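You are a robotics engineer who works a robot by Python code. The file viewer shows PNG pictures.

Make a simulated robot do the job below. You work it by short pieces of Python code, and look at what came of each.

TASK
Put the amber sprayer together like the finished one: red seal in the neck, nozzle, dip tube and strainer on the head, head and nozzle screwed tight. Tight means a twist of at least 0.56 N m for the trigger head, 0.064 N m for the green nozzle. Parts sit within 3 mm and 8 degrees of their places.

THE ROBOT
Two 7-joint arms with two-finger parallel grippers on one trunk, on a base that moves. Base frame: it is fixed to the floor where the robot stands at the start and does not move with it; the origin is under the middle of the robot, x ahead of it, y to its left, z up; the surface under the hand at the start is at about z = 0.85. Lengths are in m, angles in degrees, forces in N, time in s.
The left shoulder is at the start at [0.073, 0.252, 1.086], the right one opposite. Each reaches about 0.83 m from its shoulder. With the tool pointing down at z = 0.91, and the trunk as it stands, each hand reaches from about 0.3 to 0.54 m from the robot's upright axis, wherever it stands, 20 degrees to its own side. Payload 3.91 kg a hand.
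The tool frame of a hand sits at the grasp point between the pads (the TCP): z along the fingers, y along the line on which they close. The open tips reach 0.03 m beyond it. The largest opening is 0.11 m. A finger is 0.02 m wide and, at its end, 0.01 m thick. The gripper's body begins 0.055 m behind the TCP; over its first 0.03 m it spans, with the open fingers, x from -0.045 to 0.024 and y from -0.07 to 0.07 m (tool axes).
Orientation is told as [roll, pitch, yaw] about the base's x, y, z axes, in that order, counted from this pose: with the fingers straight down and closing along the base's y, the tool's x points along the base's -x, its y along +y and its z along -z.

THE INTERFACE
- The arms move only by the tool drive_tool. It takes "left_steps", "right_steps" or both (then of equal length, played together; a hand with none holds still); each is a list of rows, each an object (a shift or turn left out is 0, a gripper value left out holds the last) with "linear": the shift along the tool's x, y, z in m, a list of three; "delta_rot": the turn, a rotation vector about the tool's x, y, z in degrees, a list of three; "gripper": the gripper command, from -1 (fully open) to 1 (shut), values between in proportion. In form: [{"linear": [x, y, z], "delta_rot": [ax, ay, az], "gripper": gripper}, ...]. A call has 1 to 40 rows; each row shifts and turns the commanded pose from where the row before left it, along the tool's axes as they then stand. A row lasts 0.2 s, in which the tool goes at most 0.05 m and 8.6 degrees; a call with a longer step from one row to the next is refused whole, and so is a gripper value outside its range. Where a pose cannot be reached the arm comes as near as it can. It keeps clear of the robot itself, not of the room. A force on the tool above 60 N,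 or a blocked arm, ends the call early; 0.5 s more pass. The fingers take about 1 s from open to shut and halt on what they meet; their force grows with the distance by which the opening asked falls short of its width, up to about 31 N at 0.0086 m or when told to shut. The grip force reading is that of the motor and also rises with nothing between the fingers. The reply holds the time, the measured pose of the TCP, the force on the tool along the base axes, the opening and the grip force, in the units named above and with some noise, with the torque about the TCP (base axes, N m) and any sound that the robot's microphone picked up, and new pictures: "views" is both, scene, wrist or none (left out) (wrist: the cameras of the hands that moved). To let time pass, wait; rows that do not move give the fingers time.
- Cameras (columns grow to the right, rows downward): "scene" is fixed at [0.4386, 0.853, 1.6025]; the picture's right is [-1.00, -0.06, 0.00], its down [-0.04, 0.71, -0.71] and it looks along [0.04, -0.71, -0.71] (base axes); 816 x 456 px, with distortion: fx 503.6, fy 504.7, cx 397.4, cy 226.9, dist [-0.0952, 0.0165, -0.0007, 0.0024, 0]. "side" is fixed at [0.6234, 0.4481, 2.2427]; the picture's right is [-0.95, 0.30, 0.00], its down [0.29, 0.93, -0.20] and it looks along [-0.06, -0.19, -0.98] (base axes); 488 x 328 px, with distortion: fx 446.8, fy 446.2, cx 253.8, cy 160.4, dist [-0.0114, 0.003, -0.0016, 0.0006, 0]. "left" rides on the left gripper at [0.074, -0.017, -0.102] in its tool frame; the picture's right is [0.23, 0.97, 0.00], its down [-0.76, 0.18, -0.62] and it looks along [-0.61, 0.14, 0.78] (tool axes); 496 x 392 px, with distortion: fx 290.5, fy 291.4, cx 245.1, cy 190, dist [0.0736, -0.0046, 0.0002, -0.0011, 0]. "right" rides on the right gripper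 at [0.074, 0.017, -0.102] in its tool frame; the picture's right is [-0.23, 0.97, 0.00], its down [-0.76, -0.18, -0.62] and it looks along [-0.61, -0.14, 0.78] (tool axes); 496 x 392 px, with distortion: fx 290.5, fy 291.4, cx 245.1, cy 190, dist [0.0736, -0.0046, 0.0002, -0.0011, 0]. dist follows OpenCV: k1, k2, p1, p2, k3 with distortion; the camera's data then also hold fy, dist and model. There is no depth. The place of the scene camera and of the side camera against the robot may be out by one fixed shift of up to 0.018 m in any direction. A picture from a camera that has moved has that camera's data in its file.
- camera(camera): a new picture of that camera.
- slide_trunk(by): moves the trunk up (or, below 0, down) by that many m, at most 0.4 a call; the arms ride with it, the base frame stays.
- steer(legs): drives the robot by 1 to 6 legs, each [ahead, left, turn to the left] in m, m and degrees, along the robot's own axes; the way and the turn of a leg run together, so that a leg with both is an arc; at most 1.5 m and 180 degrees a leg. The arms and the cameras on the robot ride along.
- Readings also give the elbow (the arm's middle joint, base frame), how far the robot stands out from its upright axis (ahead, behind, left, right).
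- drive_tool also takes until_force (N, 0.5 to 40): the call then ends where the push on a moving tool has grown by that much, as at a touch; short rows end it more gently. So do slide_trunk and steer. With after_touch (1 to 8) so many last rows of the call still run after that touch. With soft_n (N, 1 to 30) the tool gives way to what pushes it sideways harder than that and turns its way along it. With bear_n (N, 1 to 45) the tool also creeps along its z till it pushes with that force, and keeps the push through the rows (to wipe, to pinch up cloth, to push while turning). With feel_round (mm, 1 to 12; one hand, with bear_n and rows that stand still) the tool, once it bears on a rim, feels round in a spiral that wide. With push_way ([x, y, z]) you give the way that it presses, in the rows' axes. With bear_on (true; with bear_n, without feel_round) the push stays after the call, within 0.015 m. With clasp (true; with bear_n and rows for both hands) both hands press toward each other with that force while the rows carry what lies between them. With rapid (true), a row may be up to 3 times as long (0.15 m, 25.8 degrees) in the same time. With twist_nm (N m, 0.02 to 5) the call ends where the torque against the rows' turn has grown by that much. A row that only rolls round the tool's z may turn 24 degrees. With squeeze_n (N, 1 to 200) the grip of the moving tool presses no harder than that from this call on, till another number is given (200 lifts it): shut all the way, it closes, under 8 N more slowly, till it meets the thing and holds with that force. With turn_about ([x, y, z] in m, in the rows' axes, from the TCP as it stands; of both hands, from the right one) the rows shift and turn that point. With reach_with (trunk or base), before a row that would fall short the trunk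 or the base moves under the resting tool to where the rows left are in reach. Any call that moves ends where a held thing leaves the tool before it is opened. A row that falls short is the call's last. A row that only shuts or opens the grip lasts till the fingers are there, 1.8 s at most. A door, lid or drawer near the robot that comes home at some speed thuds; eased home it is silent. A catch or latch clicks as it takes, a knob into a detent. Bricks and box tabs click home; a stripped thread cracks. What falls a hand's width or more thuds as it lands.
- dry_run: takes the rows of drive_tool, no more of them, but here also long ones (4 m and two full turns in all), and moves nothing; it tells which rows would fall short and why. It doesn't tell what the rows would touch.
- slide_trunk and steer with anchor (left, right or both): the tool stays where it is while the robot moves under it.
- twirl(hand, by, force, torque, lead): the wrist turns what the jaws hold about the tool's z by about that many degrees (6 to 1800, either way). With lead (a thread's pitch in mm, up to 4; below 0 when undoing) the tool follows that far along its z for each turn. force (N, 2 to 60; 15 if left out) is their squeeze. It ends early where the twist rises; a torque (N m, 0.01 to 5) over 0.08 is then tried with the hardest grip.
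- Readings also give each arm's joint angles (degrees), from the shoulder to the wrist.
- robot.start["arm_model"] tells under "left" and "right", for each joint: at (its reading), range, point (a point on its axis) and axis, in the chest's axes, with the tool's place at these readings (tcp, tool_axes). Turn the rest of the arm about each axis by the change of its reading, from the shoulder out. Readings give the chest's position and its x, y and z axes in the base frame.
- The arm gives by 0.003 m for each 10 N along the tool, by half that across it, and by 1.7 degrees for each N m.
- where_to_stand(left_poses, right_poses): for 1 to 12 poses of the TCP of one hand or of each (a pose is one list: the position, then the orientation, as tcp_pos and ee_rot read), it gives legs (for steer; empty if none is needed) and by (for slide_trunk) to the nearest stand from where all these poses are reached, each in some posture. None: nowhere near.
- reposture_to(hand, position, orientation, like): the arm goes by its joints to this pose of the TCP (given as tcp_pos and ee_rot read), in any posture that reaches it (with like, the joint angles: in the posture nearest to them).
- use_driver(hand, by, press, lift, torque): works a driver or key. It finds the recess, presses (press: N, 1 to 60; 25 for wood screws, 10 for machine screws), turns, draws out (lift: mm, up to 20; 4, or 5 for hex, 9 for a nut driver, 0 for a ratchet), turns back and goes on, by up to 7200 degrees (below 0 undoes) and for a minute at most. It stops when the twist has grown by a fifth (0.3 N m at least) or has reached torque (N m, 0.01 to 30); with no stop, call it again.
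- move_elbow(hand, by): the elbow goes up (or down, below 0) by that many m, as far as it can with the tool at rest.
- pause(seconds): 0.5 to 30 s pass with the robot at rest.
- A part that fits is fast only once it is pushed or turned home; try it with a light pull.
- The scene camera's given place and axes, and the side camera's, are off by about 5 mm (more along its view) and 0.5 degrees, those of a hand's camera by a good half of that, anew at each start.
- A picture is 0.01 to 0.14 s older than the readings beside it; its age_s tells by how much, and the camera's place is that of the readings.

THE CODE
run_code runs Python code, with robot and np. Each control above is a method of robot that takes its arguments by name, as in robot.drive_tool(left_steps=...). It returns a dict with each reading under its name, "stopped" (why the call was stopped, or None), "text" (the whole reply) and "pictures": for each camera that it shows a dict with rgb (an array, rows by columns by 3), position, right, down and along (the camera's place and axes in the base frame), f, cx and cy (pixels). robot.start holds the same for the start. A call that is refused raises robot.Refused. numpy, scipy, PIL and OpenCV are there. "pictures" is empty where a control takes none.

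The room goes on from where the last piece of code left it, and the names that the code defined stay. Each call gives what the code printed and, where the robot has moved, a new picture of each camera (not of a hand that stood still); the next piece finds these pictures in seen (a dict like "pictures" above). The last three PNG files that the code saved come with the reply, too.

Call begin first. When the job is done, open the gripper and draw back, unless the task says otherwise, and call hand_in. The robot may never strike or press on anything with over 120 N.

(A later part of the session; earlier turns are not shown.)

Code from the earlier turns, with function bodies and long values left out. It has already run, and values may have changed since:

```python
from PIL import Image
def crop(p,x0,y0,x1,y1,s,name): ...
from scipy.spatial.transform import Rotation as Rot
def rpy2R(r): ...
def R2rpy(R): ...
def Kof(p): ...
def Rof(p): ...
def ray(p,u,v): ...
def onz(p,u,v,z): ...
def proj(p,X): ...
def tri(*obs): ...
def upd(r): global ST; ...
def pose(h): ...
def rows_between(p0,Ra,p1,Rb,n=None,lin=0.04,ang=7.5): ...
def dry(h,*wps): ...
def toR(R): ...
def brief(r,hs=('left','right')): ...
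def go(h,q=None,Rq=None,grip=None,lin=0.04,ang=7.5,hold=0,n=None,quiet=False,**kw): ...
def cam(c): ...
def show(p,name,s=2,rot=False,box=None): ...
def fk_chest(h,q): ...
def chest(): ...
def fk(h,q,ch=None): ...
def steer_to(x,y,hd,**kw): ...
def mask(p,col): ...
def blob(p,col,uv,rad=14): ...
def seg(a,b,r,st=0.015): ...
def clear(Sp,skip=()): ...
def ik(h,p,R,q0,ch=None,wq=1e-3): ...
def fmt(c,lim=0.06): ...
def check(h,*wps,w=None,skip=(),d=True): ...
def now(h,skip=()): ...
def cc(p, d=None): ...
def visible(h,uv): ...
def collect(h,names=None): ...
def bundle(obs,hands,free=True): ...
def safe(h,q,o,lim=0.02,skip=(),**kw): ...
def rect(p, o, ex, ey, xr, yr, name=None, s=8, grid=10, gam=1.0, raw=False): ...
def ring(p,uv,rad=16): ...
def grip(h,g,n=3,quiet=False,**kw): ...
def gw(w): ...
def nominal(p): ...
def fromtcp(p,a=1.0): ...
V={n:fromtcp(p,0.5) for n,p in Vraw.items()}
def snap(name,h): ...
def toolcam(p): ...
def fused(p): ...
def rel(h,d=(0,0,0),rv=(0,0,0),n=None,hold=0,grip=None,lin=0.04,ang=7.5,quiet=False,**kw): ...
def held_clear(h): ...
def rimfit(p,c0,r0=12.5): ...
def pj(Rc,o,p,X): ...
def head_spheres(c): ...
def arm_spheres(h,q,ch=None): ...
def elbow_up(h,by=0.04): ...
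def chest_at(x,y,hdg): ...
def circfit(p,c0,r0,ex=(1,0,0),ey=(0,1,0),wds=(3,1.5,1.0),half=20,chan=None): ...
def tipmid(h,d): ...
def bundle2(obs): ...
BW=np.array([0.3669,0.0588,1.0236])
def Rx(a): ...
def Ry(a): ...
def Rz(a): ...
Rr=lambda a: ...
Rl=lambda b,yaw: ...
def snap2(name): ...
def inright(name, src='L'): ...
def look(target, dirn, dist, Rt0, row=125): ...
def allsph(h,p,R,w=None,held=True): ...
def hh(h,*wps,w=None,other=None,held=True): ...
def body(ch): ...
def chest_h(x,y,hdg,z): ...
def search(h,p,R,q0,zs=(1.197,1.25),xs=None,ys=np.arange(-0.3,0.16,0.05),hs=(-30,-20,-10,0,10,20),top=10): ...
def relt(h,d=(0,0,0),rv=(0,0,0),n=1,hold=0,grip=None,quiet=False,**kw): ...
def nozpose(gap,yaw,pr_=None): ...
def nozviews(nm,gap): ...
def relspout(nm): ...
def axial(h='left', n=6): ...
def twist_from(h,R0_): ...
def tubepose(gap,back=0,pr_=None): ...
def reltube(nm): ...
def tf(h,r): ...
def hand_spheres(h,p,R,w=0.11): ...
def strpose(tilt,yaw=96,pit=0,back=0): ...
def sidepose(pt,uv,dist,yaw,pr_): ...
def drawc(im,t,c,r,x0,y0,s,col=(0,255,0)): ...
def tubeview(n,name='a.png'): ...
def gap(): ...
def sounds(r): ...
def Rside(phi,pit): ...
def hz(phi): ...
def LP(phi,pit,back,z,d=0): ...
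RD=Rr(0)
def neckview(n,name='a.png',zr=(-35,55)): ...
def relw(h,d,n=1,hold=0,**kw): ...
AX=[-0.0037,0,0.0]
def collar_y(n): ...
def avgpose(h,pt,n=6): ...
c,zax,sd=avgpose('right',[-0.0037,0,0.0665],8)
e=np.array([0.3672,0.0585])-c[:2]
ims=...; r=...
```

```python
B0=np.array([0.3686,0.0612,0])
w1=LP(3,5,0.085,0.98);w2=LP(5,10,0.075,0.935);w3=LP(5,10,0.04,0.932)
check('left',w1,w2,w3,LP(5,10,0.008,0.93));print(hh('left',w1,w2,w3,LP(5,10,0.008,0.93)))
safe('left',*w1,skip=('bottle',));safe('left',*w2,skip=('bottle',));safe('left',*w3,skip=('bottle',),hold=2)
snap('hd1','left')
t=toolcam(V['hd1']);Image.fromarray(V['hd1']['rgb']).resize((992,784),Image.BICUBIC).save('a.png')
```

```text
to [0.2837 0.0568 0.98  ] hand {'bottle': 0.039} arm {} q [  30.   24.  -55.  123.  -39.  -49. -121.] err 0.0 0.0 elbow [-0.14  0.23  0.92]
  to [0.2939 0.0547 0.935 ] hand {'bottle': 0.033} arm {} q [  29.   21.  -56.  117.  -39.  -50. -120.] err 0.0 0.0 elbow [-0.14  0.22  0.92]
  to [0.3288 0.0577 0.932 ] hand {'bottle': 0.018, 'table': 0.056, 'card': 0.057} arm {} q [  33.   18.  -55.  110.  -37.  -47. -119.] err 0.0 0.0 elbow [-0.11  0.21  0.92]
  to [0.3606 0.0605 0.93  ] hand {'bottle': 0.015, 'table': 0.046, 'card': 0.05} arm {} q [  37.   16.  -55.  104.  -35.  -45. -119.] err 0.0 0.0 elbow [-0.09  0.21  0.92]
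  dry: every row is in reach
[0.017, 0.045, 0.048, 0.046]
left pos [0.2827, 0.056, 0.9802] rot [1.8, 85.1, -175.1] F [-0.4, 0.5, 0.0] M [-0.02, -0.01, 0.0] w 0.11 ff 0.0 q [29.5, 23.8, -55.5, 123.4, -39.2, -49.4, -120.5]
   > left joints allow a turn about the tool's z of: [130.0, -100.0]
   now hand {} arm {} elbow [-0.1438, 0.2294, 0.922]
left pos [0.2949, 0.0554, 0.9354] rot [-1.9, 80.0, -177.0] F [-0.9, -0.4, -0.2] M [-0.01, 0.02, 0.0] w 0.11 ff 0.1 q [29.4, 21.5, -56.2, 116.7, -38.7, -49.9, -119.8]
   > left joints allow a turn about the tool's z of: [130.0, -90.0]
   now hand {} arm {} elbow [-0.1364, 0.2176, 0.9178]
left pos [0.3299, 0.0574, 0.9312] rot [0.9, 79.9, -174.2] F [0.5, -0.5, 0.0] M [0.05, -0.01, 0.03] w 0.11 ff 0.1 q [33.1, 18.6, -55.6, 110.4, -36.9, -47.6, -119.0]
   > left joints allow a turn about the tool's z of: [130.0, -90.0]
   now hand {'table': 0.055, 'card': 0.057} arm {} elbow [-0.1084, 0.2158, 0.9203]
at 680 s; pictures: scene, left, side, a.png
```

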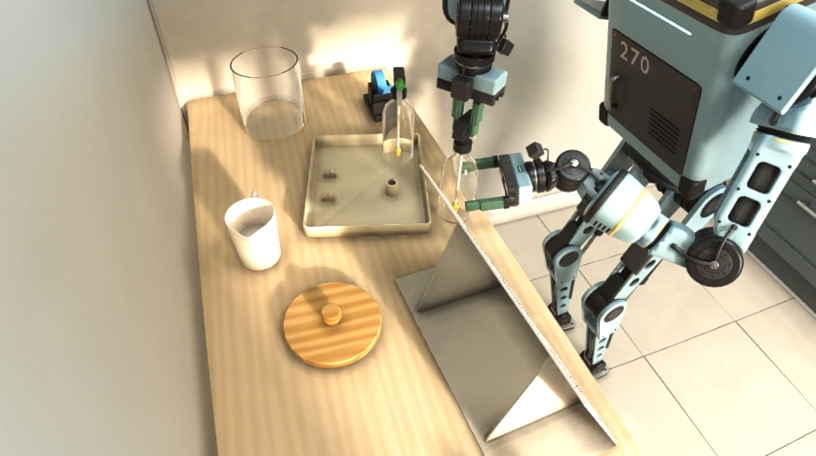

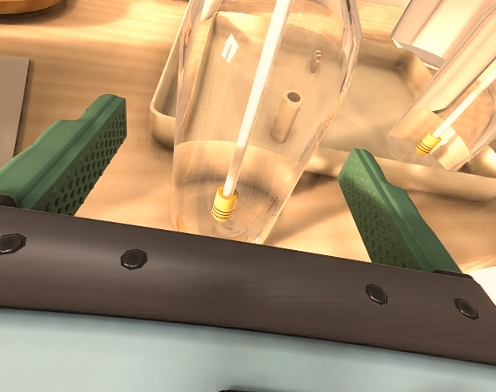

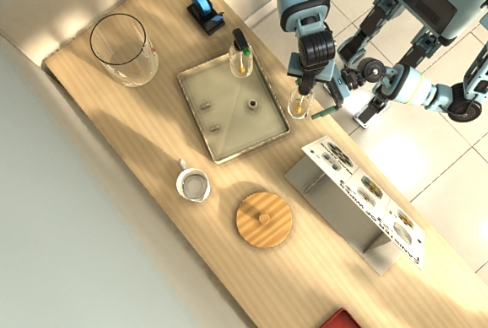

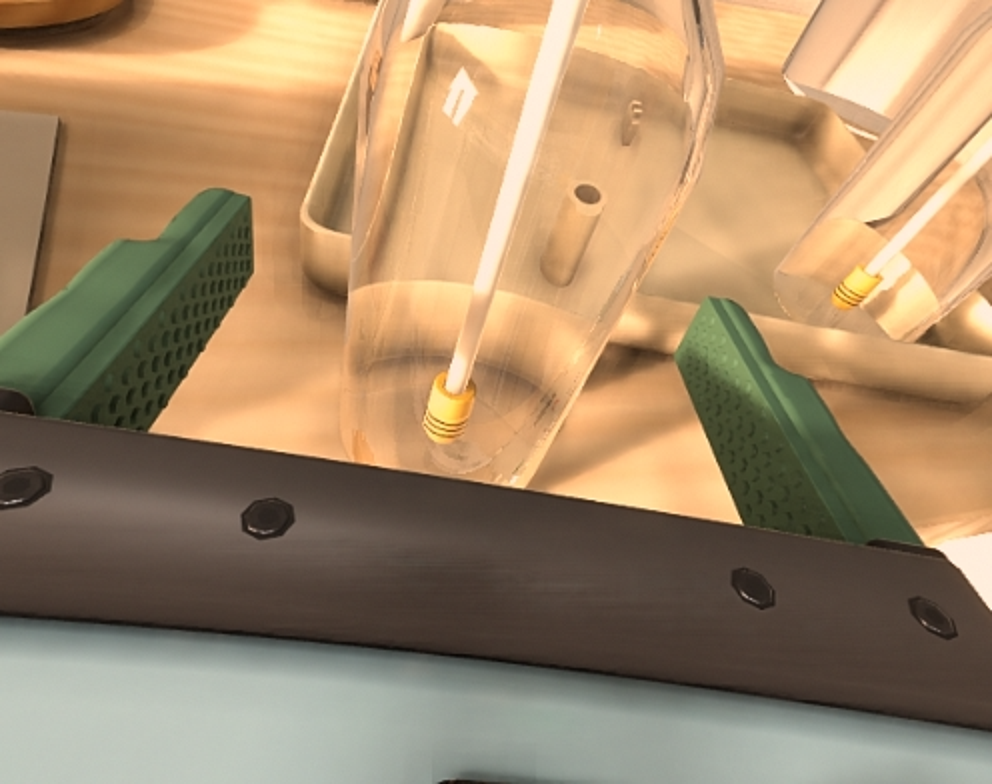

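```python
r=relw('left',hz(5)*0.031,n=6,until_force=3)
grip('left',gw(0.082),n=4)
snap('hd2','left');t=toolcam(V['hd2']);p,R=fused(V['hd2']);b=R.T@(np.r_[B0[:2],p[2]]-p);print('bottle axis in tool',b)
up=R.T@np.array([0,0,1.])
rect(t,b,[0,1,0],up,(-60,60),(-50,50),'a.png',s=9,grid=5,raw=True)
# tangent lines for a 70 mm cylinder
cpos=t['position'];dv=b-cpos;dv-=up*(dv@up);D=np.linalg.norm(dv);th=np.arctan2(dv[1],np.hypot(dv[0],dv[2]));al=np.arcsin(0.035/D);Dz=np.hypot(dv[0],dv[2])
print('expected silhouette at',[(cpos[1]+Dz*np.tan(th+s*al)-b[1])*1000 for s in(-1,1)])
```

```text
left pos [0.3598, 0.0602, 0.9307] rot [1.1, 79.9, -174.0] F [0.0, 0.3, 0.7] M [-0.02, 0.03, 0.03] w 0.11 ff 0.0 q [36.9, 16.0, -55.2, 104.5, -35.2, -45.6, -118.7]
   > left joints allow a turn about the tool's z of: [130.0, -90.0]
left pos [0.3599, 0.0602, 0.9306] rot [1.1, 79.9, -174.0] F [-0.7, -0.1, 0.0] M [0.02, -0.02, 0.02] w 0.0822 ff 0.1 q [36.9, 16.0, -55.2, 104.5, -35.1, -45.6, -118.7]
   > left joints allow a turn about the tool's z of: [130.0, -90.0]
bottle axis in tool [0.0015 0.0006 0.0086]
expected silhouette at [np.float64(-35.55170694175815), np.float64(41.219103282456445)]
at 684 s; pictures: scene, left, side, a.png
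```

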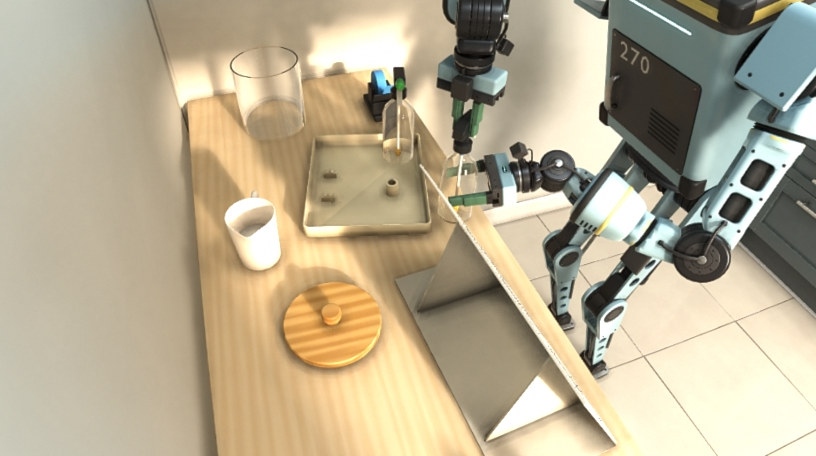

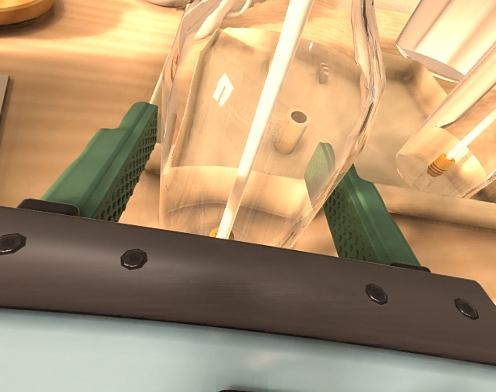

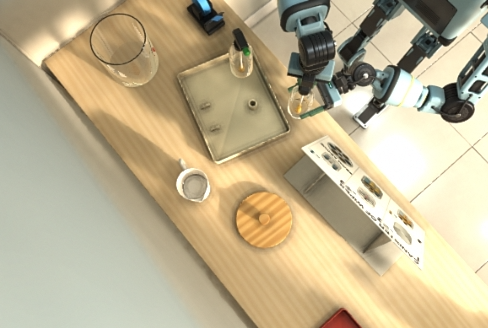

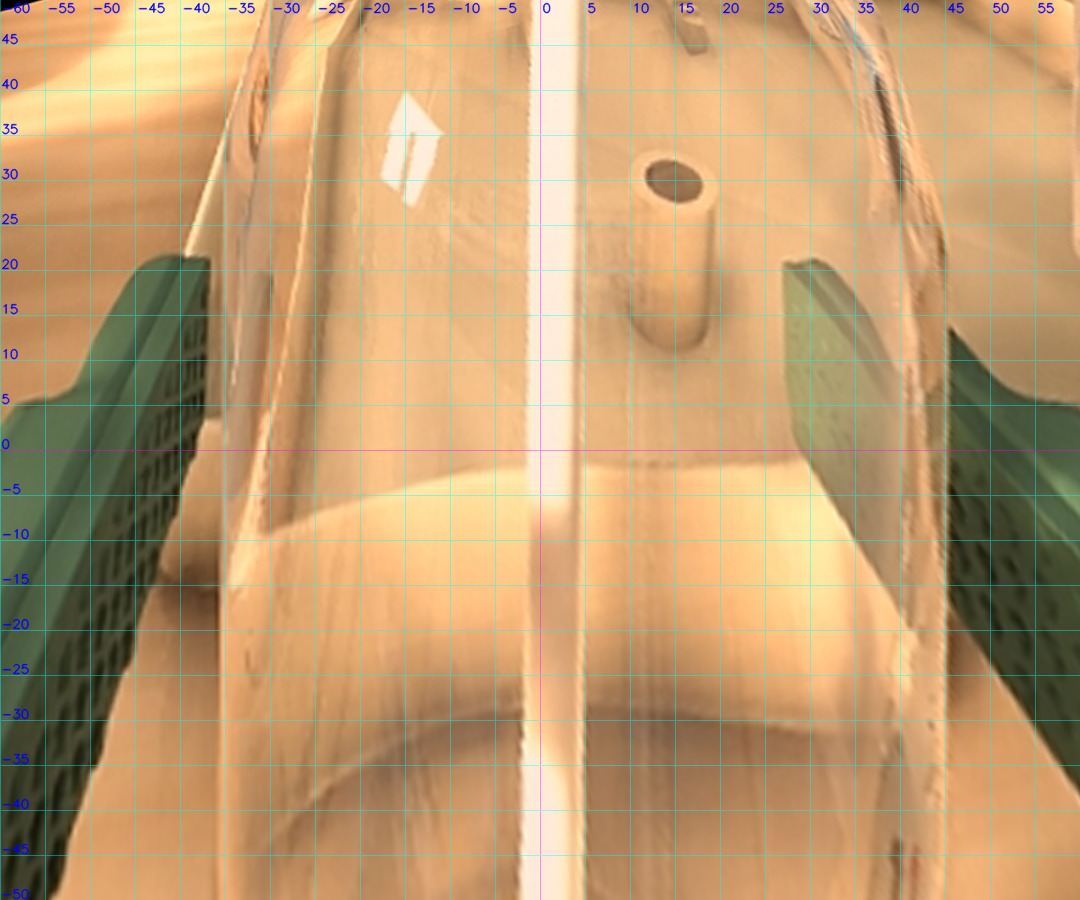

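```python
relt('left',[0,0.0014,0],n=1,hold=2,quiet=True)
r=grip('left',1,n=5,squeeze_n=6);print('R',r['right_force'],r['right_moment'],sounds(r))
r=grip('left',1,n=5,squeeze_n=200);print(sounds(r))
r=upd(robot.pause(seconds=1.5));print({k:r[k] for k in r if 'mean' in k or 'moment' in k})
axial('right',4);axial('left',2)
snap2('hd3')
```

```text
left pos [0.36, 0.0592, 0.9303] rot [1.1, 79.9, -174.0] F [-0.1, 0.0, 0.0] M [-0.01, 0.0, 0.01] w 0.0718 ff 6.2 q [36.9, 15.7, -55.3, 104.4, -35.3, -45.7, -118.7]
   > left joints allow a turn about the tool's z of: [130.0, -80.0]
R [0.9, 0.3, 0.0] [-0.04, -0.02, 0.01] []
left pos [0.3601, 0.0593, 0.9307] rot [0.9, 79.8, -174.2] F [-0.1, 1.3, -0.6] M [-0.01, 0.0, 0.02] w 0.0716 ff 30.6 q [37.0, 15.8, -55.3, 104.5, -35.1, -45.9, -118.9]
   > left joints allow a turn about the tool's z of: [130.0, -80.0]
[]
{'left_mean force': [-0.58, 0.21, 0.02], 'left_moment': [0.03, -0.02, -0.01], 'right_mean force': [0.07, -0.15, 0.93], 'right_moment': [-0.05, 0.01, -0.01]}
   tool torque [0.034 0.024 0.012] +- 0.012 force [-0.05 -0.31 -1.16] other hand [-0.003 -0.024  0.01 ]
   tool torque [0.02  0.003 0.027] +- 0.004 force [-0.16 -0.37 -0.53] other hand [-0.003  0.026 -0.043]
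at 692 s; pictures: scene, left, side
```

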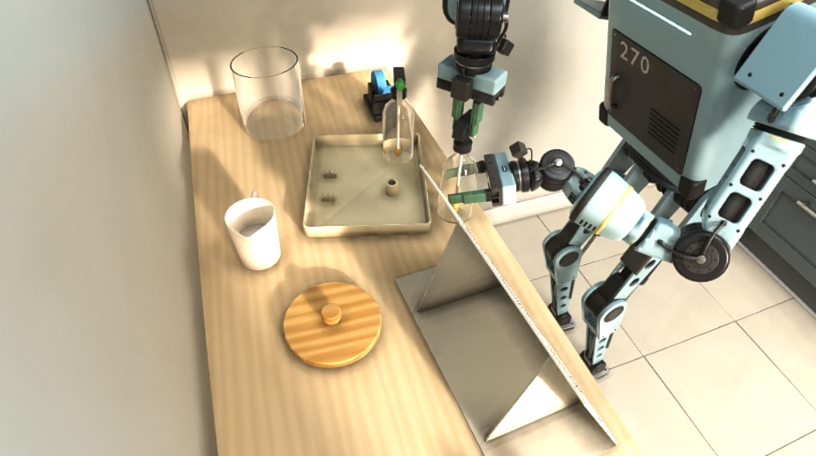

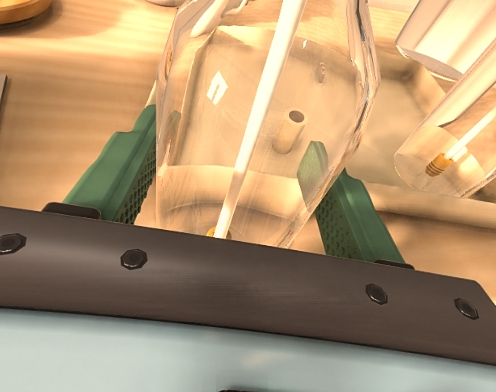

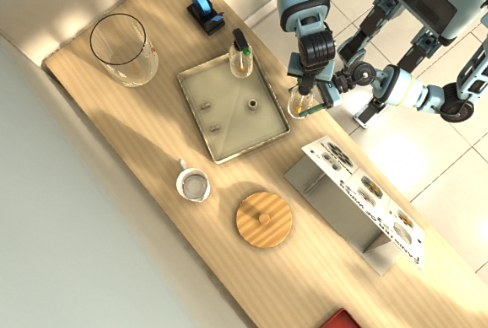

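```python
LOG=[];TURN=0
def seg(deg,step=7.5,bear=4,tw=0.25,hold=2,lead=0):
    global TURN
    n=max(1,int(round(abs(deg)/step)));R0=pose('right')[1]
    kw=dict(turn_about=AX)
    if bear: kw['bear_n']=bear
    if tw: kw['twist_nm']=tw
    r=relt('right',[0,0,lead*deg/360],rv=[0,0,deg],n=n,hold=hold,quiet=True,**kw)
    p,R=pose('right');d=np.degrees(Rot.from_matrix(R0.T@R).as_rotvec()[2]);TURN+=d
    c=p+R@np.array(AX);M=np.array(r['right_moment'])@R
    print('turn %.0f'%TURN,'axis',c.round(4),'F',r.get('right_mean force',r['right_force']),'Mz %.2f'%M[2],'Mxy',M[:2].round(2),'left Mz',r['left_moment'][2],'w',r['right_grip_width'],'j7',r['right_joint angles'][6],r['stopped'],[s for s in sounds(r) if 'heard' in s])
    LOG.append((TURN,c[2],M[2]));return r
for i in range(4):
    r=seg(45)
    if r['stopped'] or [s for s in sounds(r) if 'heard' in s]: break
print(r['text'][-500:])
```

```text
turn 45 axis [0.3661 0.0577 1.0862] F [0.09, 0.26, 3.15] Mz -0.09 Mxy [-0.04  0.04] left Mz -0.07 w 0.0232 j7 -105.9 None []
turn 90 axis [0.3667 0.0587 1.0848] F [0.06, -0.7, 2.97] Mz -0.05 Mxy [-0.    0.01] left Mz -0.07 w 0.0232 j7 -61.3 None []
turn 135 axis [0.3663 0.0574 1.085 ] F [0.3, -0.33, 3.26] Mz -0.08 Mxy [-0.01 -0.  ] left Mz -0.09 w 0.0232 j7 -17.3 None []
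turn 180 axis [0.3673 0.0579 1.0836] F [0.05, -1.07, 4.16] Mz -0.10 Mxy [ 0.01 -0.  ] left Mz -0.09 w 0.0232 j7 26.6 None []
t: [0.0, 0.01, 0.1]
right_grip_width: 0.0232
right_finger_force: 30.6
right_joint angles: [121.7, 5.6, -105.3, 72.0, -70.8, 82.1, 26.6]
right_elbow: [0.3202, -0.2398, 1.3072]
right joints allow a turn about the tool's z of: [160.0, -200.0]
trunk travel left (down, up): [-0.476, 0.038]
robot x, y, heading: [-0.109, -0.154, 23.6]
stands out: [0.616, 0.28, 0.388, 0.329]
chest position: [-0.097, -0.1462, 1.2279]
chest axes: [[0.8806, 0.386, -0.2747], [-0.4015, 0.9159, 0.0], [0.2516, 0.1103, 0.9615]]
at 699 s; pictures: scene, right, side
```

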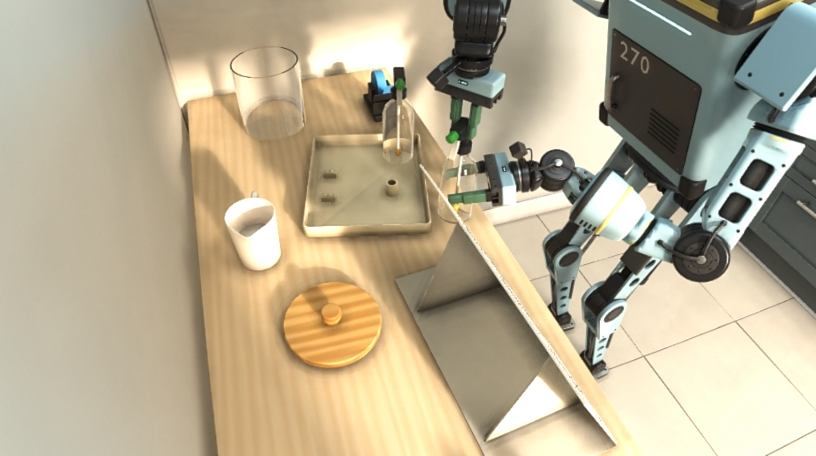

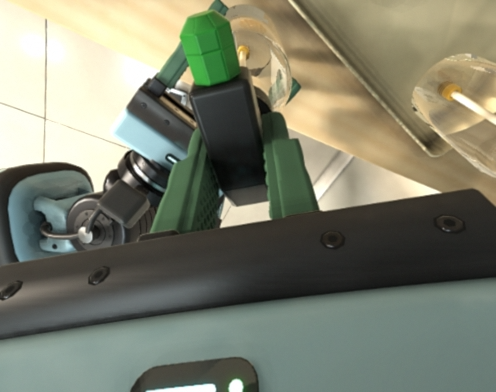

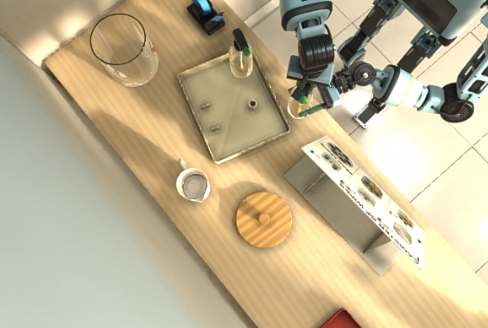

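```python
for d in(45,45,45):
    r=seg(d)
    if r['stopped'] or [s for s in sounds(r) if 'heard' in s]: break
print([l for l in r['text'].split('\n') if 'allow' in l])
c,zax,sd=avgpose('right',AX,3);print(c,zax);axial('right',3)
```

```text
turn 225 axis [0.3676 0.0577 1.0837] F [0.0, -0.53, 3.81] Mz -0.09 Mxy [-0.03 -0.01] left Mz -0.07 w 0.0232 j7 70.6 None []
turn 270 axis [0.3677 0.0581 1.0833] F [-0.48, -0.99, 3.61] Mz -0.08 Mxy [-0.09 -0.  ] left Mz -0.05 w 0.0232 j7 114.4 None []
turn 315 axis [0.3664 0.0588 1.083 ] F [-0.47, -0.31, 3.19] Mz -0.10 Mxy [-0.06  0.04] left Mz -0.09 w 0.0232 j7 158.6 None []
["right joints allow a turn about the tool's z of: [30.0, -330.0]"]
[0.3664 0.0588 1.083 ] [ 0.0012  0.0021 -1.    ]
   tool torque [-0.035 -0.023 -0.103] +- 0.018 force [ 0.12  0.49 -3.08] other hand [-0.07   0.006  0.07 ]
at 708 s; pictures: scene, right, side
```

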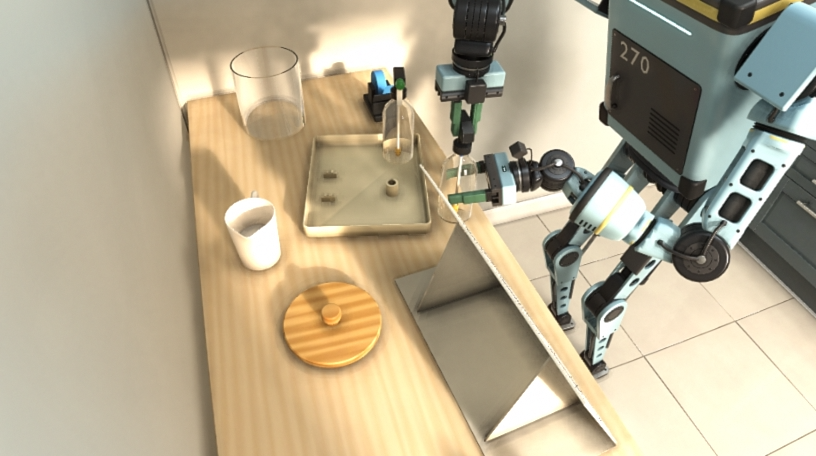

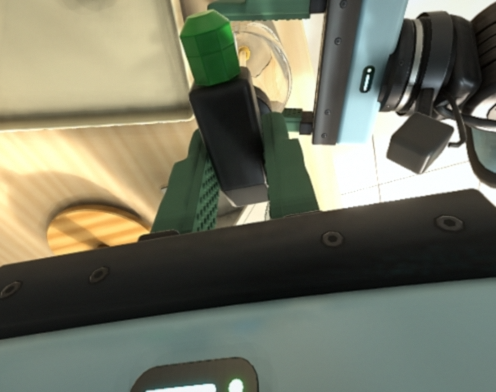

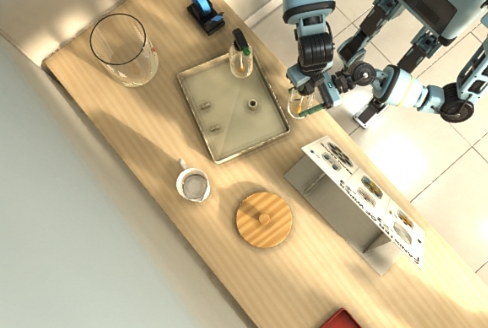

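```python
relt('right',[0,0,-0.0009],rv=[0,0,-0.2],n=1,hold=2,quiet=True)
grip('right',gw(0.046),n=4)
relt('right',[AX[0],0,-0.045],n=4,hold=1)
snap2('rg0')
relt('right',rv=[0,0,-180],n=10,hold=2)
snap2('rg1')
p,R=fused(V['rg1R']);print(p,R[:,2])
ims=[rect(V[n+'R'],[0.3668,0.0584,1.083],R[:,1],R[:,0],(-40,40),(-65,65),s=7,grid=5) for n in('rg0','rg1')]
Image.fromarray(np.hstack(ims)).save('a.png')
```

```text
right pos [0.3675, 0.0544, 1.0831] rot [-0.1, -0.1, 105.1] F [-0.6, -0.3, -0.3] M [0.01, -0.03, -0.04] w 0.0464 ff 0.0 q [129.3, 3.8, -117.6, 73.6, -59.2, 74.0, 158.3]
   > right joints allow a turn about the tool's z of: [30.0, -330.0]
right pos [0.3665, 0.0592, 1.1268] rot [0.0, -0.1, 105.1] F [-0.1, -0.2, -0.3] M [-0.02, -0.04, -0.01] w 0.0464 ff 0.0 q [132.4, 3.3, -115.1, 70.9, -56.8, 78.8, 157.0]
   > right joints allow a turn about the tool's z of: [30.0, -330.0]
right pos [0.3662, 0.0582, 1.1271] rot [0.1, -0.1, -74.7] F [-0.7, -0.2, 0.1] M [-0.03, 0.0, 0.0] w 0.0464 ff 0.1 q [121.2, 6.6, -96.3, 71.0, -74.4, 90.7, -18.0]
   > right joints allow a turn about the tool's z of: [210.0, -150.0]
[0.3669 0.0581 1.127 ] [ 0.0012 -0.0013 -1.    ]
at 714 s; pictures: scene, right, side, a.png
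```

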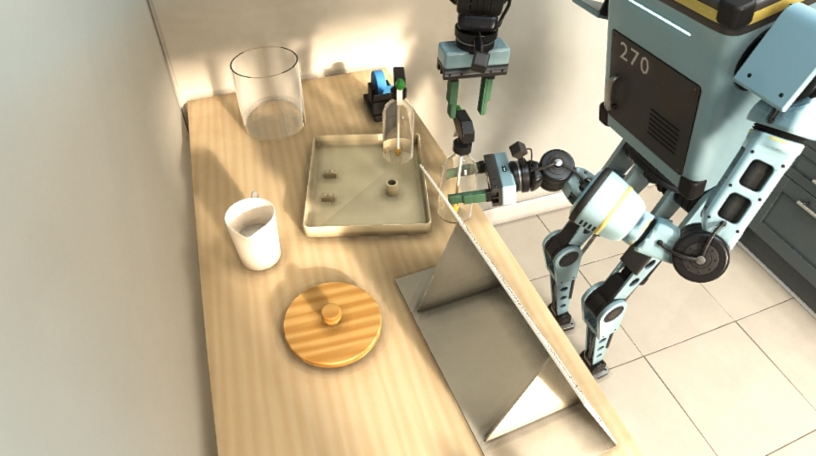

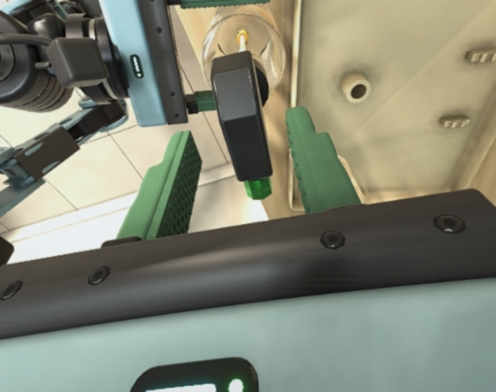

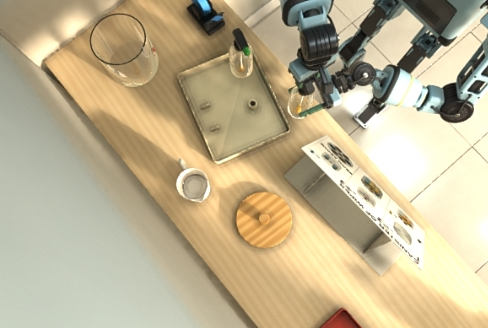

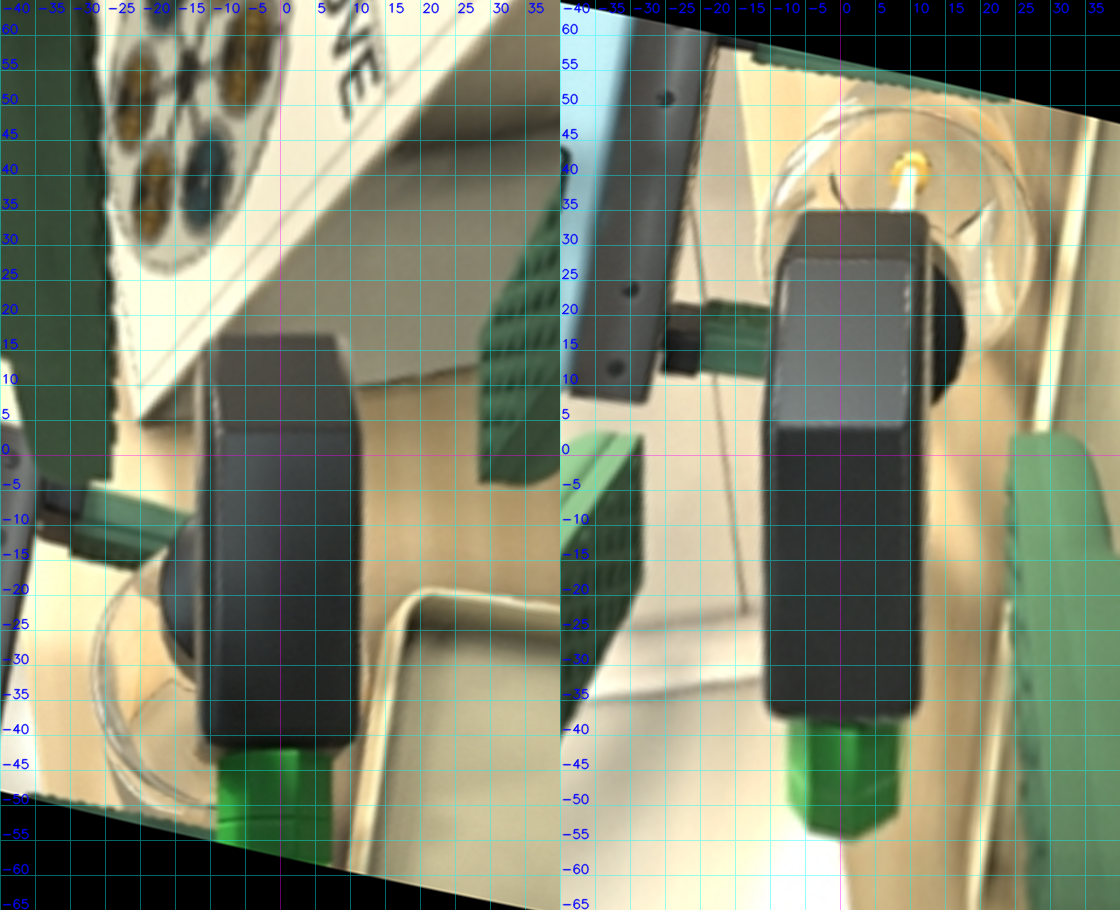

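```python
r=relt('right',[0,0,0.048],n=8,until_force=3)
r=grip('right',1,n=4,squeeze_n=6);r=grip('right',1,n=4,squeeze_n=200)
axial('right',2)
AX=[0,0,0.0]
for d in(45,45,45,45):
    r=seg(d,tw=0.2)
    if r['stopped'] or [s for s in sounds(r) if 'heard' in s] or LOG[-1][2]<-0.25: break
```

```text
right pos [0.3658, 0.0564, 1.079] rot [0.0, 0.0, -74.8] F [-0.1, -0.9, -1.1] M [0.03, -0.01, 0.01] w 0.0464 ff 0.0 q [117.2, 7.3, -98.5, 73.5, -77.5, 86.5, -16.5]
   > right joints allow a turn about the tool's z of: [210.0, -150.0]
right pos [0.3672, 0.0568, 1.0787] rot [-0.1, 0.0, -74.8] F [0.9, 0.4, -0.1] M [-0.02, -0.03, 0.02] w 0.0235 ff 5.9 q [117.9, 7.1, -99.7, 73.3, -76.4, 85.7, -16.8]
   > right joints allow a turn about the tool's z of: [210.0, -150.0]
right pos [0.3674, 0.0568, 1.0787] rot [-0.1, 0.0, -74.8] F [0.1, -0.8, 0.1] M [-0.01, -0.01, -0.02] w 0.0233 ff 30.0 q [117.9, 7.1, -99.7, 73.3, -76.4, 85.7, -16.9]
   > right joints allow a turn about the tool's z of: [210.0, -150.0]
   tool torque [-0.018  0.026 -0.005] +- 0.004 force [ 0.05 -0.26 -0.09] other hand [0.041 0.001 0.025]
turn 360 axis [0.3673 0.0566 1.0783] F [-0.25, 0.53, 4.42] Mz -0.04 Mxy [-0.03 -0.07] left Mz -0.04 w 0.0233 j7 27.7 None []
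turn 405 axis [0.3659 0.0576 1.0779] F [-0.65, 0.99, 3.55] Mz -0.06 Mxy [ 0.07 -0.  ] left Mz -0.09 w 0.0233 j7 72.0 None []
turn 450 axis [0.3659 0.058  1.0775] F [-0.3, 1.63, 4.34] Mz -0.06 Mxy [ 0.25 -0.15] left Mz -0.14 w 0.0233 j7 116.8 None []
turn 495 axis [0.3659 0.0571 1.0774] F [0.08, 2.66, 3.88] Mz -0.07 Mxy [ 0.13 -0.18] left Mz -0.09 w 0.0233 j7 160.8 None []
at 729 s; pictures: scene, right, side
```

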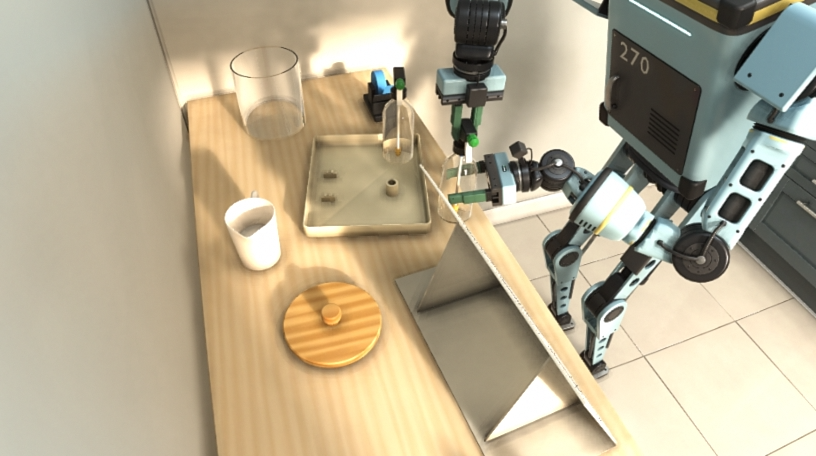

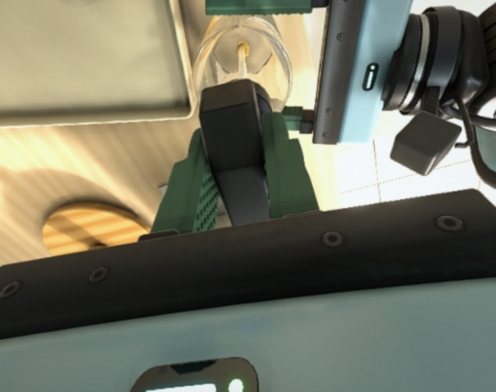

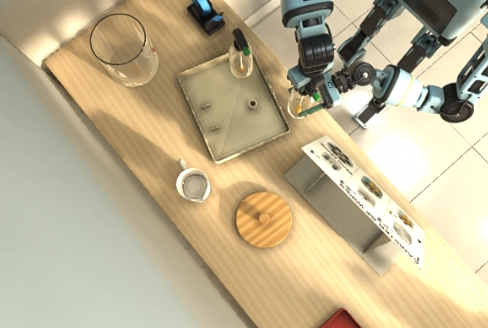

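```python
def regrip(dxy=(0,0),dz=0.0,back=-180):
    relt('right',[0,0,-0.0011],n=1,hold=2,quiet=True)
    grip('right',gw(0.046),n=4,quiet=True)
    relw('right',[dxy[0],dxy[1],0.048],n=4,hold=1,quiet=True)
    relt('right',rv=[0,0,back],n=10,hold=2,quiet=True)
    snap2('rg');p,R=fused(V['rgR']);print('above',p.round(4),R[:,2].round(4))
    rect(V['rgR'],[p[0],p[1],p[2]-0.044],R[:,1],R[:,0],(-40,40),(-65,65),'a.png',s=7,grid=5)
    r=relt('right',[0,0,0.048+dz],n=8,until_force=3)
    if r['stopped']: raise RuntimeError('touch')
    grip('right',1,n=4,squeeze_n=6,quiet=True);grip('right',1,n=4,squeeze_n=200)
    axial('right',2)
regrip((0.0003,0.0009))
for d in(30,30,30,30,30,30):
    r=seg(d,step=6,tw=0.15)
    if r['stopped'] or [s for s in sounds(r) if 'heard' in s] or LOG[-1][2]<-0.2: break
```

```text
above [0.3675 0.0576 1.1251] [-0.0009  0.0023 -1.    ]
right pos [0.3661, 0.0596, 1.0772] rot [-0.1, 0.1, -74.8] F [-0.2, 0.7, -0.6] M [0.01, -0.02, 0.0] w 0.0465 ff 0.0 q [114.9, 7.3, -95.8, 73.1, -80.1, 88.1, -16.4]
   > right joints allow a turn about the tool's z of: [190.0, -150.0]
right pos [0.3662, 0.0598, 1.0764] rot [-0.1, 0.1, -74.8] F [0.2, -0.8, -0.1] M [0.0, -0.05, -0.03] w 0.0231 ff 29.5 q [114.8, 7.2, -95.8, 72.8, -80.1, 88.1, -16.6]
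   > right joints allow a turn about the tool's z of: [190.0, -150.0]
   tool torque [ 0.118  0.042 -0.05 ] +- 0.007 force [-0.13 -0.4  -0.24] other hand [-0.059 -0.068  0.05 ]
turn 525 axis [0.3667 0.06   1.0761] F [-0.75, 0.2, 4.27] Mz -0.10 Mxy [ 0.01 -0.  ] left Mz -0.03 w 0.0231 j7 13.0 None []
turn 555 axis [0.3665 0.0595 1.0759] F [0.92, 0.09, 4.05] Mz -0.07 Mxy [-0.04  0.01] left Mz -0.06 w 0.0231 j7 43.2 None []
turn 585 axis [0.3668 0.0595 1.0756] F [0.69, -0.14, 3.35] Mz -0.12 Mxy [ 0.   -0.05] left Mz -0.09 w 0.0231 j7 72.8 None []
turn 615 axis [0.3666 0.0591 1.0753] F [1.04, -0.47, 3.24] Mz -0.11 Mxy [-0.03  0.07] left Mz -0.07 w 0.0231 j7 103.0 None []
turn 645 axis [0.3659 0.0588 1.0746] F [0.94, -1.41, 3.6] Mz -0.06 Mxy [0.01 0.03] left Mz -0.04 w 0.0231 j7 132.6 None []
turn 675 axis [0.3655 0.059  1.0744] F [0.76, -1.39, 3.46] Mz -0.07 Mxy [ 0.04 -0.02] left Mz -0.08 w 0.0231 j7 162.2 None []
at 752 s; pictures: scene, side, a.png
```

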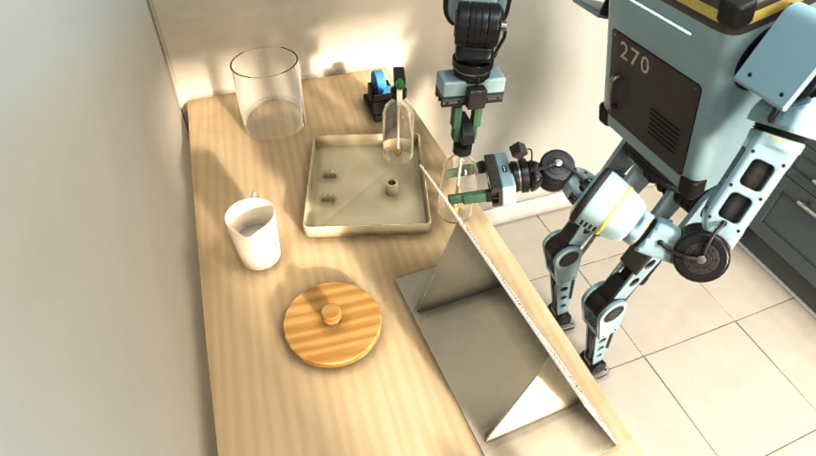

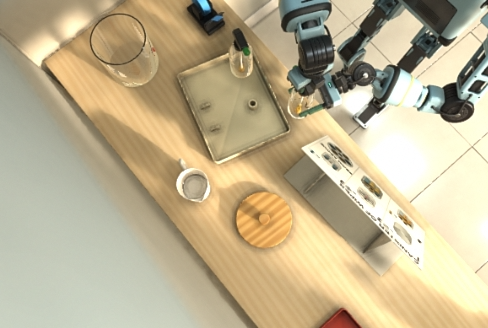

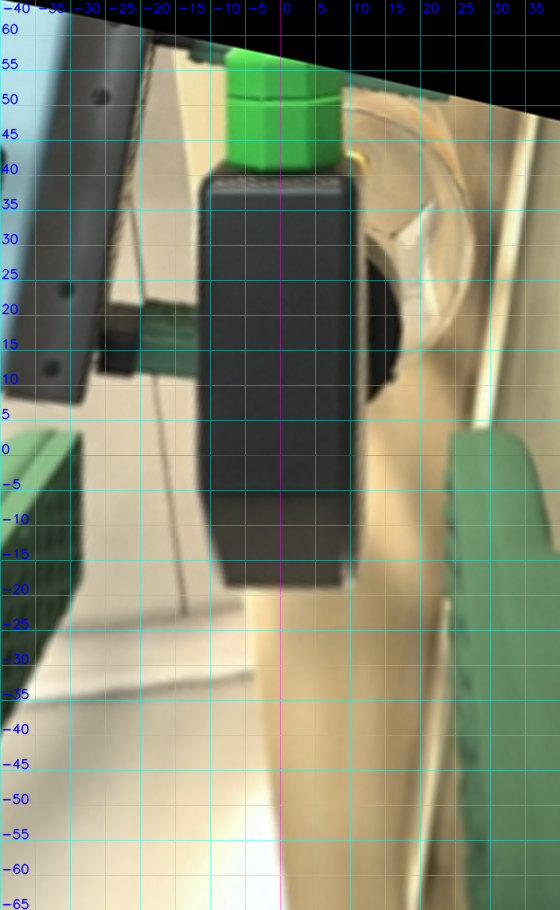

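```python
regrip((0.0004,-0.0005))
for d in(20,)*8:
    r=seg(d,step=4,tw=0.15)
    if r['stopped'] or [s for s in sounds(r) if 'heard' in s] or LOG[-1][2]<-0.2: break
axial('right',3)
```

```text
above [0.3693 0.0582 1.1222] [ 0.0024  0.0027 -1.    ]
right pos [0.3671, 0.0578, 1.072] rot [0.1, 0.1, -74.7] F [-0.1, -0.2, 0.0] M [0.01, 0.01, 0.05] w 0.0462 ff 0.1 q [112.5, 7.7, -92.7, 73.5, -83.3, 89.9, -15.9]
   > right joints allow a turn about the tool's z of: [190.0, -150.0]
right pos [0.3679, 0.0576, 1.0733] rot [0.0, 0.0, -74.7] F [1.1, -0.8, 0.3] M [-0.01, 0.15, 0.05] w 0.023 ff 29.2 q [112.5, 7.7, -92.7, 73.3, -83.3, 90.1, -16.2]
   > right joints allow a turn about the tool's z of: [190.0, -150.0]
   tool torque [ 0.024  0.007 -0.005] +- 0.018 force [-0.13 -0.16 -0.54] other hand [ 0.015 -0.037  0.035]
turn 686 axis [0.3674 0.0577 1.0731] F [-0.6, -0.2, 0.9] Mz 0.06 Mxy [-0.    0.02] left Mz 0.1 w 0.023 j7 -4.4 stopped in row 4 (right hand): the torque grew by the amount asked; the commanded pose is now the measured one []
   tool torque [-0.013 -0.008  0.053] +- 0.012 force [-0.04  0.05 -0.28] other hand [-0.016 -0.018 -0.063]
at 768 s; pictures: scene, right, side, a.png
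```

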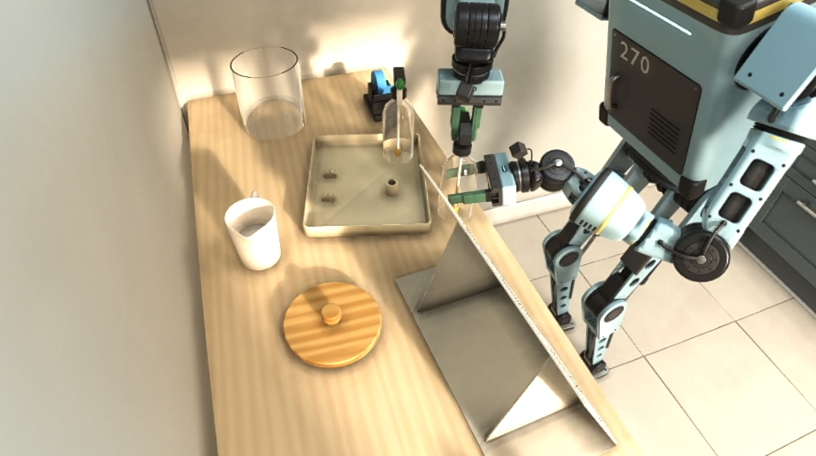

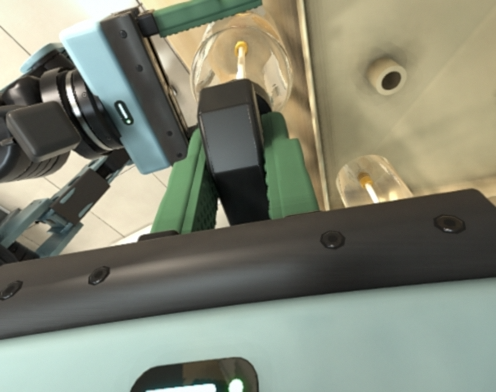

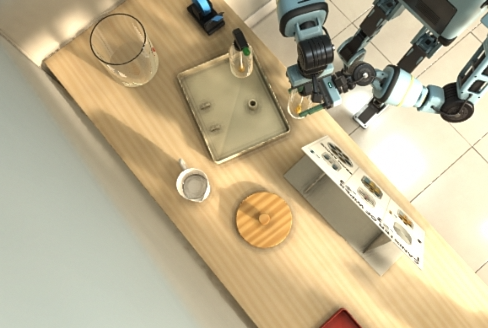

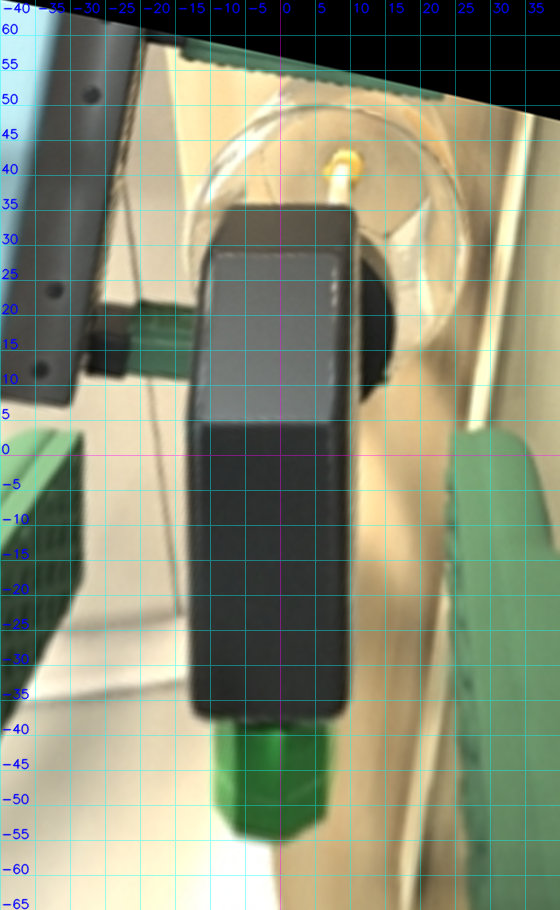

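```python
relw('right',[-0.0005,0,-0.0006],n=1,hold=1,quiet=True)
for i in range(16):
    r=seg(1.5,bear=0,tw=0,hold=3,lead=0.003)
    if r['stopped'] or [s for s in sounds(r) if 'heard' in s] or LOG[-1][2]<-0.3: break
axial('right',3)
```

```text
turn 687 axis [0.3665 0.0582 1.0734] F [1.15, -1.01, 2.52] Mz -0.16 Mxy [ 0.02 -0.09] left Mz -0.15 w 0.023 j7 -3.3 None []
turn 689 axis [0.3666 0.0579 1.0733] F [0.67, -0.44, 2.6] Mz -0.16 Mxy [-0.   -0.01] left Mz -0.17 w 0.023 j7 -2.0 None []
turn 691 axis [0.3666 0.0578 1.0733] F [0.7, 0.0, 0.05] Mz -0.19 Mxy [-0.   -0.03] left Mz -0.16 w 0.023 j7 -0.2 None []
turn 692 axis [0.3661 0.0578 1.0734] F [1.73, 0.44, -0.43] Mz -0.20 Mxy [-0.1   0.03] left Mz -0.18 w 0.023 j7 1.2 None []
turn 693 axis [0.3661 0.0577 1.0733] F [1.32, 0.14, 2.44] Mz -0.20 Mxy [ 0.03 -0.02] left Mz -0.19 w 0.023 j7 2.8 None []
turn 695 axis [0.3662 0.0577 1.0733] F [0.82, 0.11, 2.26] Mz -0.19 Mxy [ 0.01 -0.03] left Mz -0.23 w 0.023 j7 4.3 None []
turn 696 axis [0.3662 0.0577 1.0733] F [1.55, 0.09, 2.89] Mz -0.23 Mxy [-0.01 -0.02] left Mz -0.25 w 0.023 j7 5.8 None []
turn 698 axis [0.3662 0.0577 1.0733] F [1.3, 0.05, 2.59] Mz -0.22 Mxy [-0.01 -0.03] left Mz -0.21 w 0.023 j7 7.2 None []
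turn 699 axis [0.3662 0.0577 1.0733] F [1.13, 0.09, 2.45] Mz -0.26 Mxy [0.02 0.01] left Mz -0.31 w 0.023 j7 8.6 None []
turn 701 axis [0.3661 0.0577 1.0733] F [1.14, 0.13, 3.09] Mz -0.29 Mxy [0. 0.] left Mz -0.28 w 0.023 j7 10.0 None []
turn 702 axis [0.3661 0.0577 1.0732] F [1.16, 0.06, 2.69] Mz -0.25 Mxy [ 0.01 -0.  ] left Mz -0.28 w 0.023 j7 11.6 None []
turn 704 axis [0.366  0.0582 1.0733] F [0.76, -1.32, 2.83] Mz -0.28 Mxy [-0.   -0.09] left Mz -0.3 w 0.023 j7 13.0 None []
turn 705 axis [0.366  0.0581 1.0733] F [0.79, -0.1, 0.46] Mz -0.34 Mxy [-0.01  0.  ] left Mz -0.29 w 0.023 j7 14.6 None []
   tool torque [ 0.01   0.015 -0.213] +- 0.02 force [-0.25  0.65 -0.11] other hand [-0.036 -0.036  0.243]
at 782 s; pictures: scene, right, side
```

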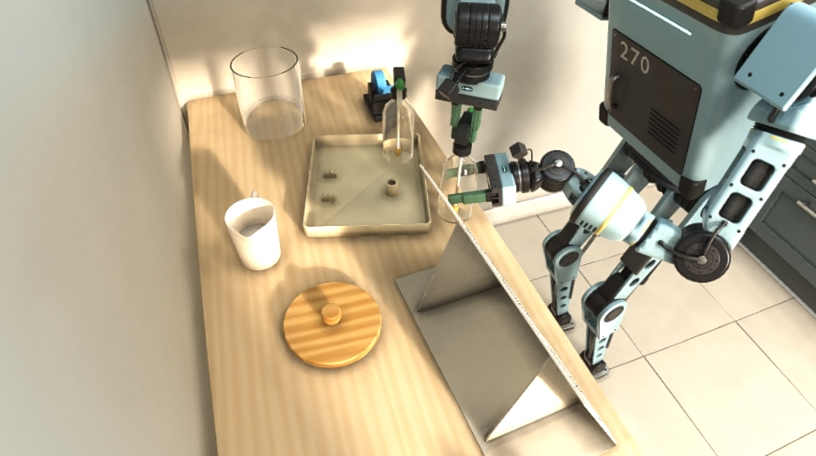

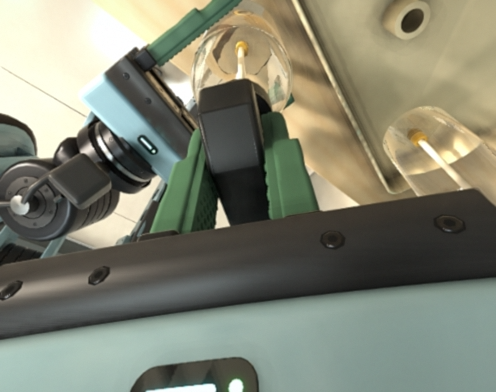

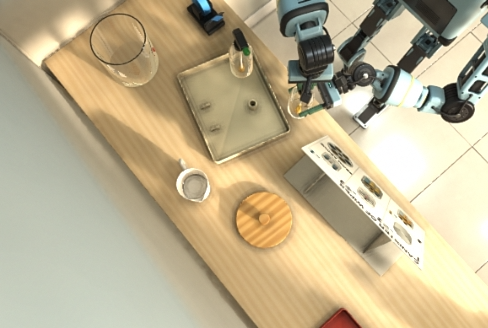

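```python
snap2('tg0')
for i in range(22):
    r=seg(3,step=1.5,bear=0,tw=0,hold=3,lead=0.003)
    m=(LOG[-1][2]+r['left_moment'][2])/2
    if r['stopped'] or [s for s in sounds(r) if 'heard' in s] or m<-0.70: break
    if len(LOG)>4 and i>3 and LOG[-1][2]>LOG[-4][2]+0.08: print('twist fell');break
axial('right',4)
snap2('tg1')
Image.fromarray(np.hstack([V[n]['rgb'][:230,120:380] for n in('tg0R','tg1R')])).resize((1560,690),Image.BICUBIC).save('a.png')
```

```text
turn 708 axis [0.3656 0.0575 1.0723] F [0.6, -1.89, 0.3] Mz -0.31 Mxy [-0.02 -0.05] left Mz -0.35 w 0.023 j7 17.2 None []
turn 711 axis [0.3654 0.0572 1.0723] F [1.04, -1.67, 2.68] Mz -0.40 Mxy [-0.   -0.01] left Mz -0.38 w 0.023 j7 20.3 None []
turn 714 axis [0.367  0.0575 1.0725] F [0.29, -0.9, 0.06] Mz -0.40 Mxy [0.01 0.01] left Mz -0.43 w 0.023 j7 23.2 None []
turn 717 axis [0.3669 0.0574 1.0725] F [0.88, -0.24, 2.53] Mz -0.41 Mxy [-0.   -0.03] left Mz -0.5 w 0.023 j7 26.3 None []
turn 720 axis [0.3673 0.0573 1.0725] F [-0.75, -0.01, 0.45] Mz -0.47 Mxy [ 0.06 -0.02] left Mz -0.51 w 0.023 j7 29.0 None []
turn 723 axis [0.367  0.0574 1.0725] F [0.19, 0.47, 0.13] Mz -0.52 Mxy [ 0.   -0.01] left Mz -0.54 w 0.023 j7 32.0 None []
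turn 726 axis [0.367  0.0576 1.0735] F [-1.08, 0.32, 0.19] Mz -0.55 Mxy [ 0.05 -0.05] left Mz -0.62 w 0.023 j7 34.7 None []
turn 729 axis [0.3668 0.0576 1.0735] F [-0.78, 0.0, 0.21] Mz -0.59 Mxy [ 0.05 -0.06] left Mz -0.54 w 0.023 j7 37.8 None []
turn 732 axis [0.3665 0.0575 1.0735] F [-0.2, 0.1, 0.25] Mz -0.60 Mxy [-0.01 -0.01] left Mz -0.64 w 0.023 j7 40.8 None []
turn 734 axis [0.3668 0.0577 1.0735] F [-0.45, 0.53, -0.11] Mz -0.63 Mxy [ 0.06 -0.05] left Mz -0.66 w 0.0232 j7 43.5 None []
turn 737 axis [0.366  0.0573 1.0727] F [0.04, 0.91, 0.13] Mz -0.74 Mxy [0.   0.03] left Mz -0.75 w 0.0232 j7 46.8 None []
   tool torque [-0.01  -0.015 -0.48 ] +- 0.028 force [ 0.55 -0.29 -0.01] other hand [-0.015  0.117  0.515]
at 796 s; pictures: scene, right, side, a.png
```

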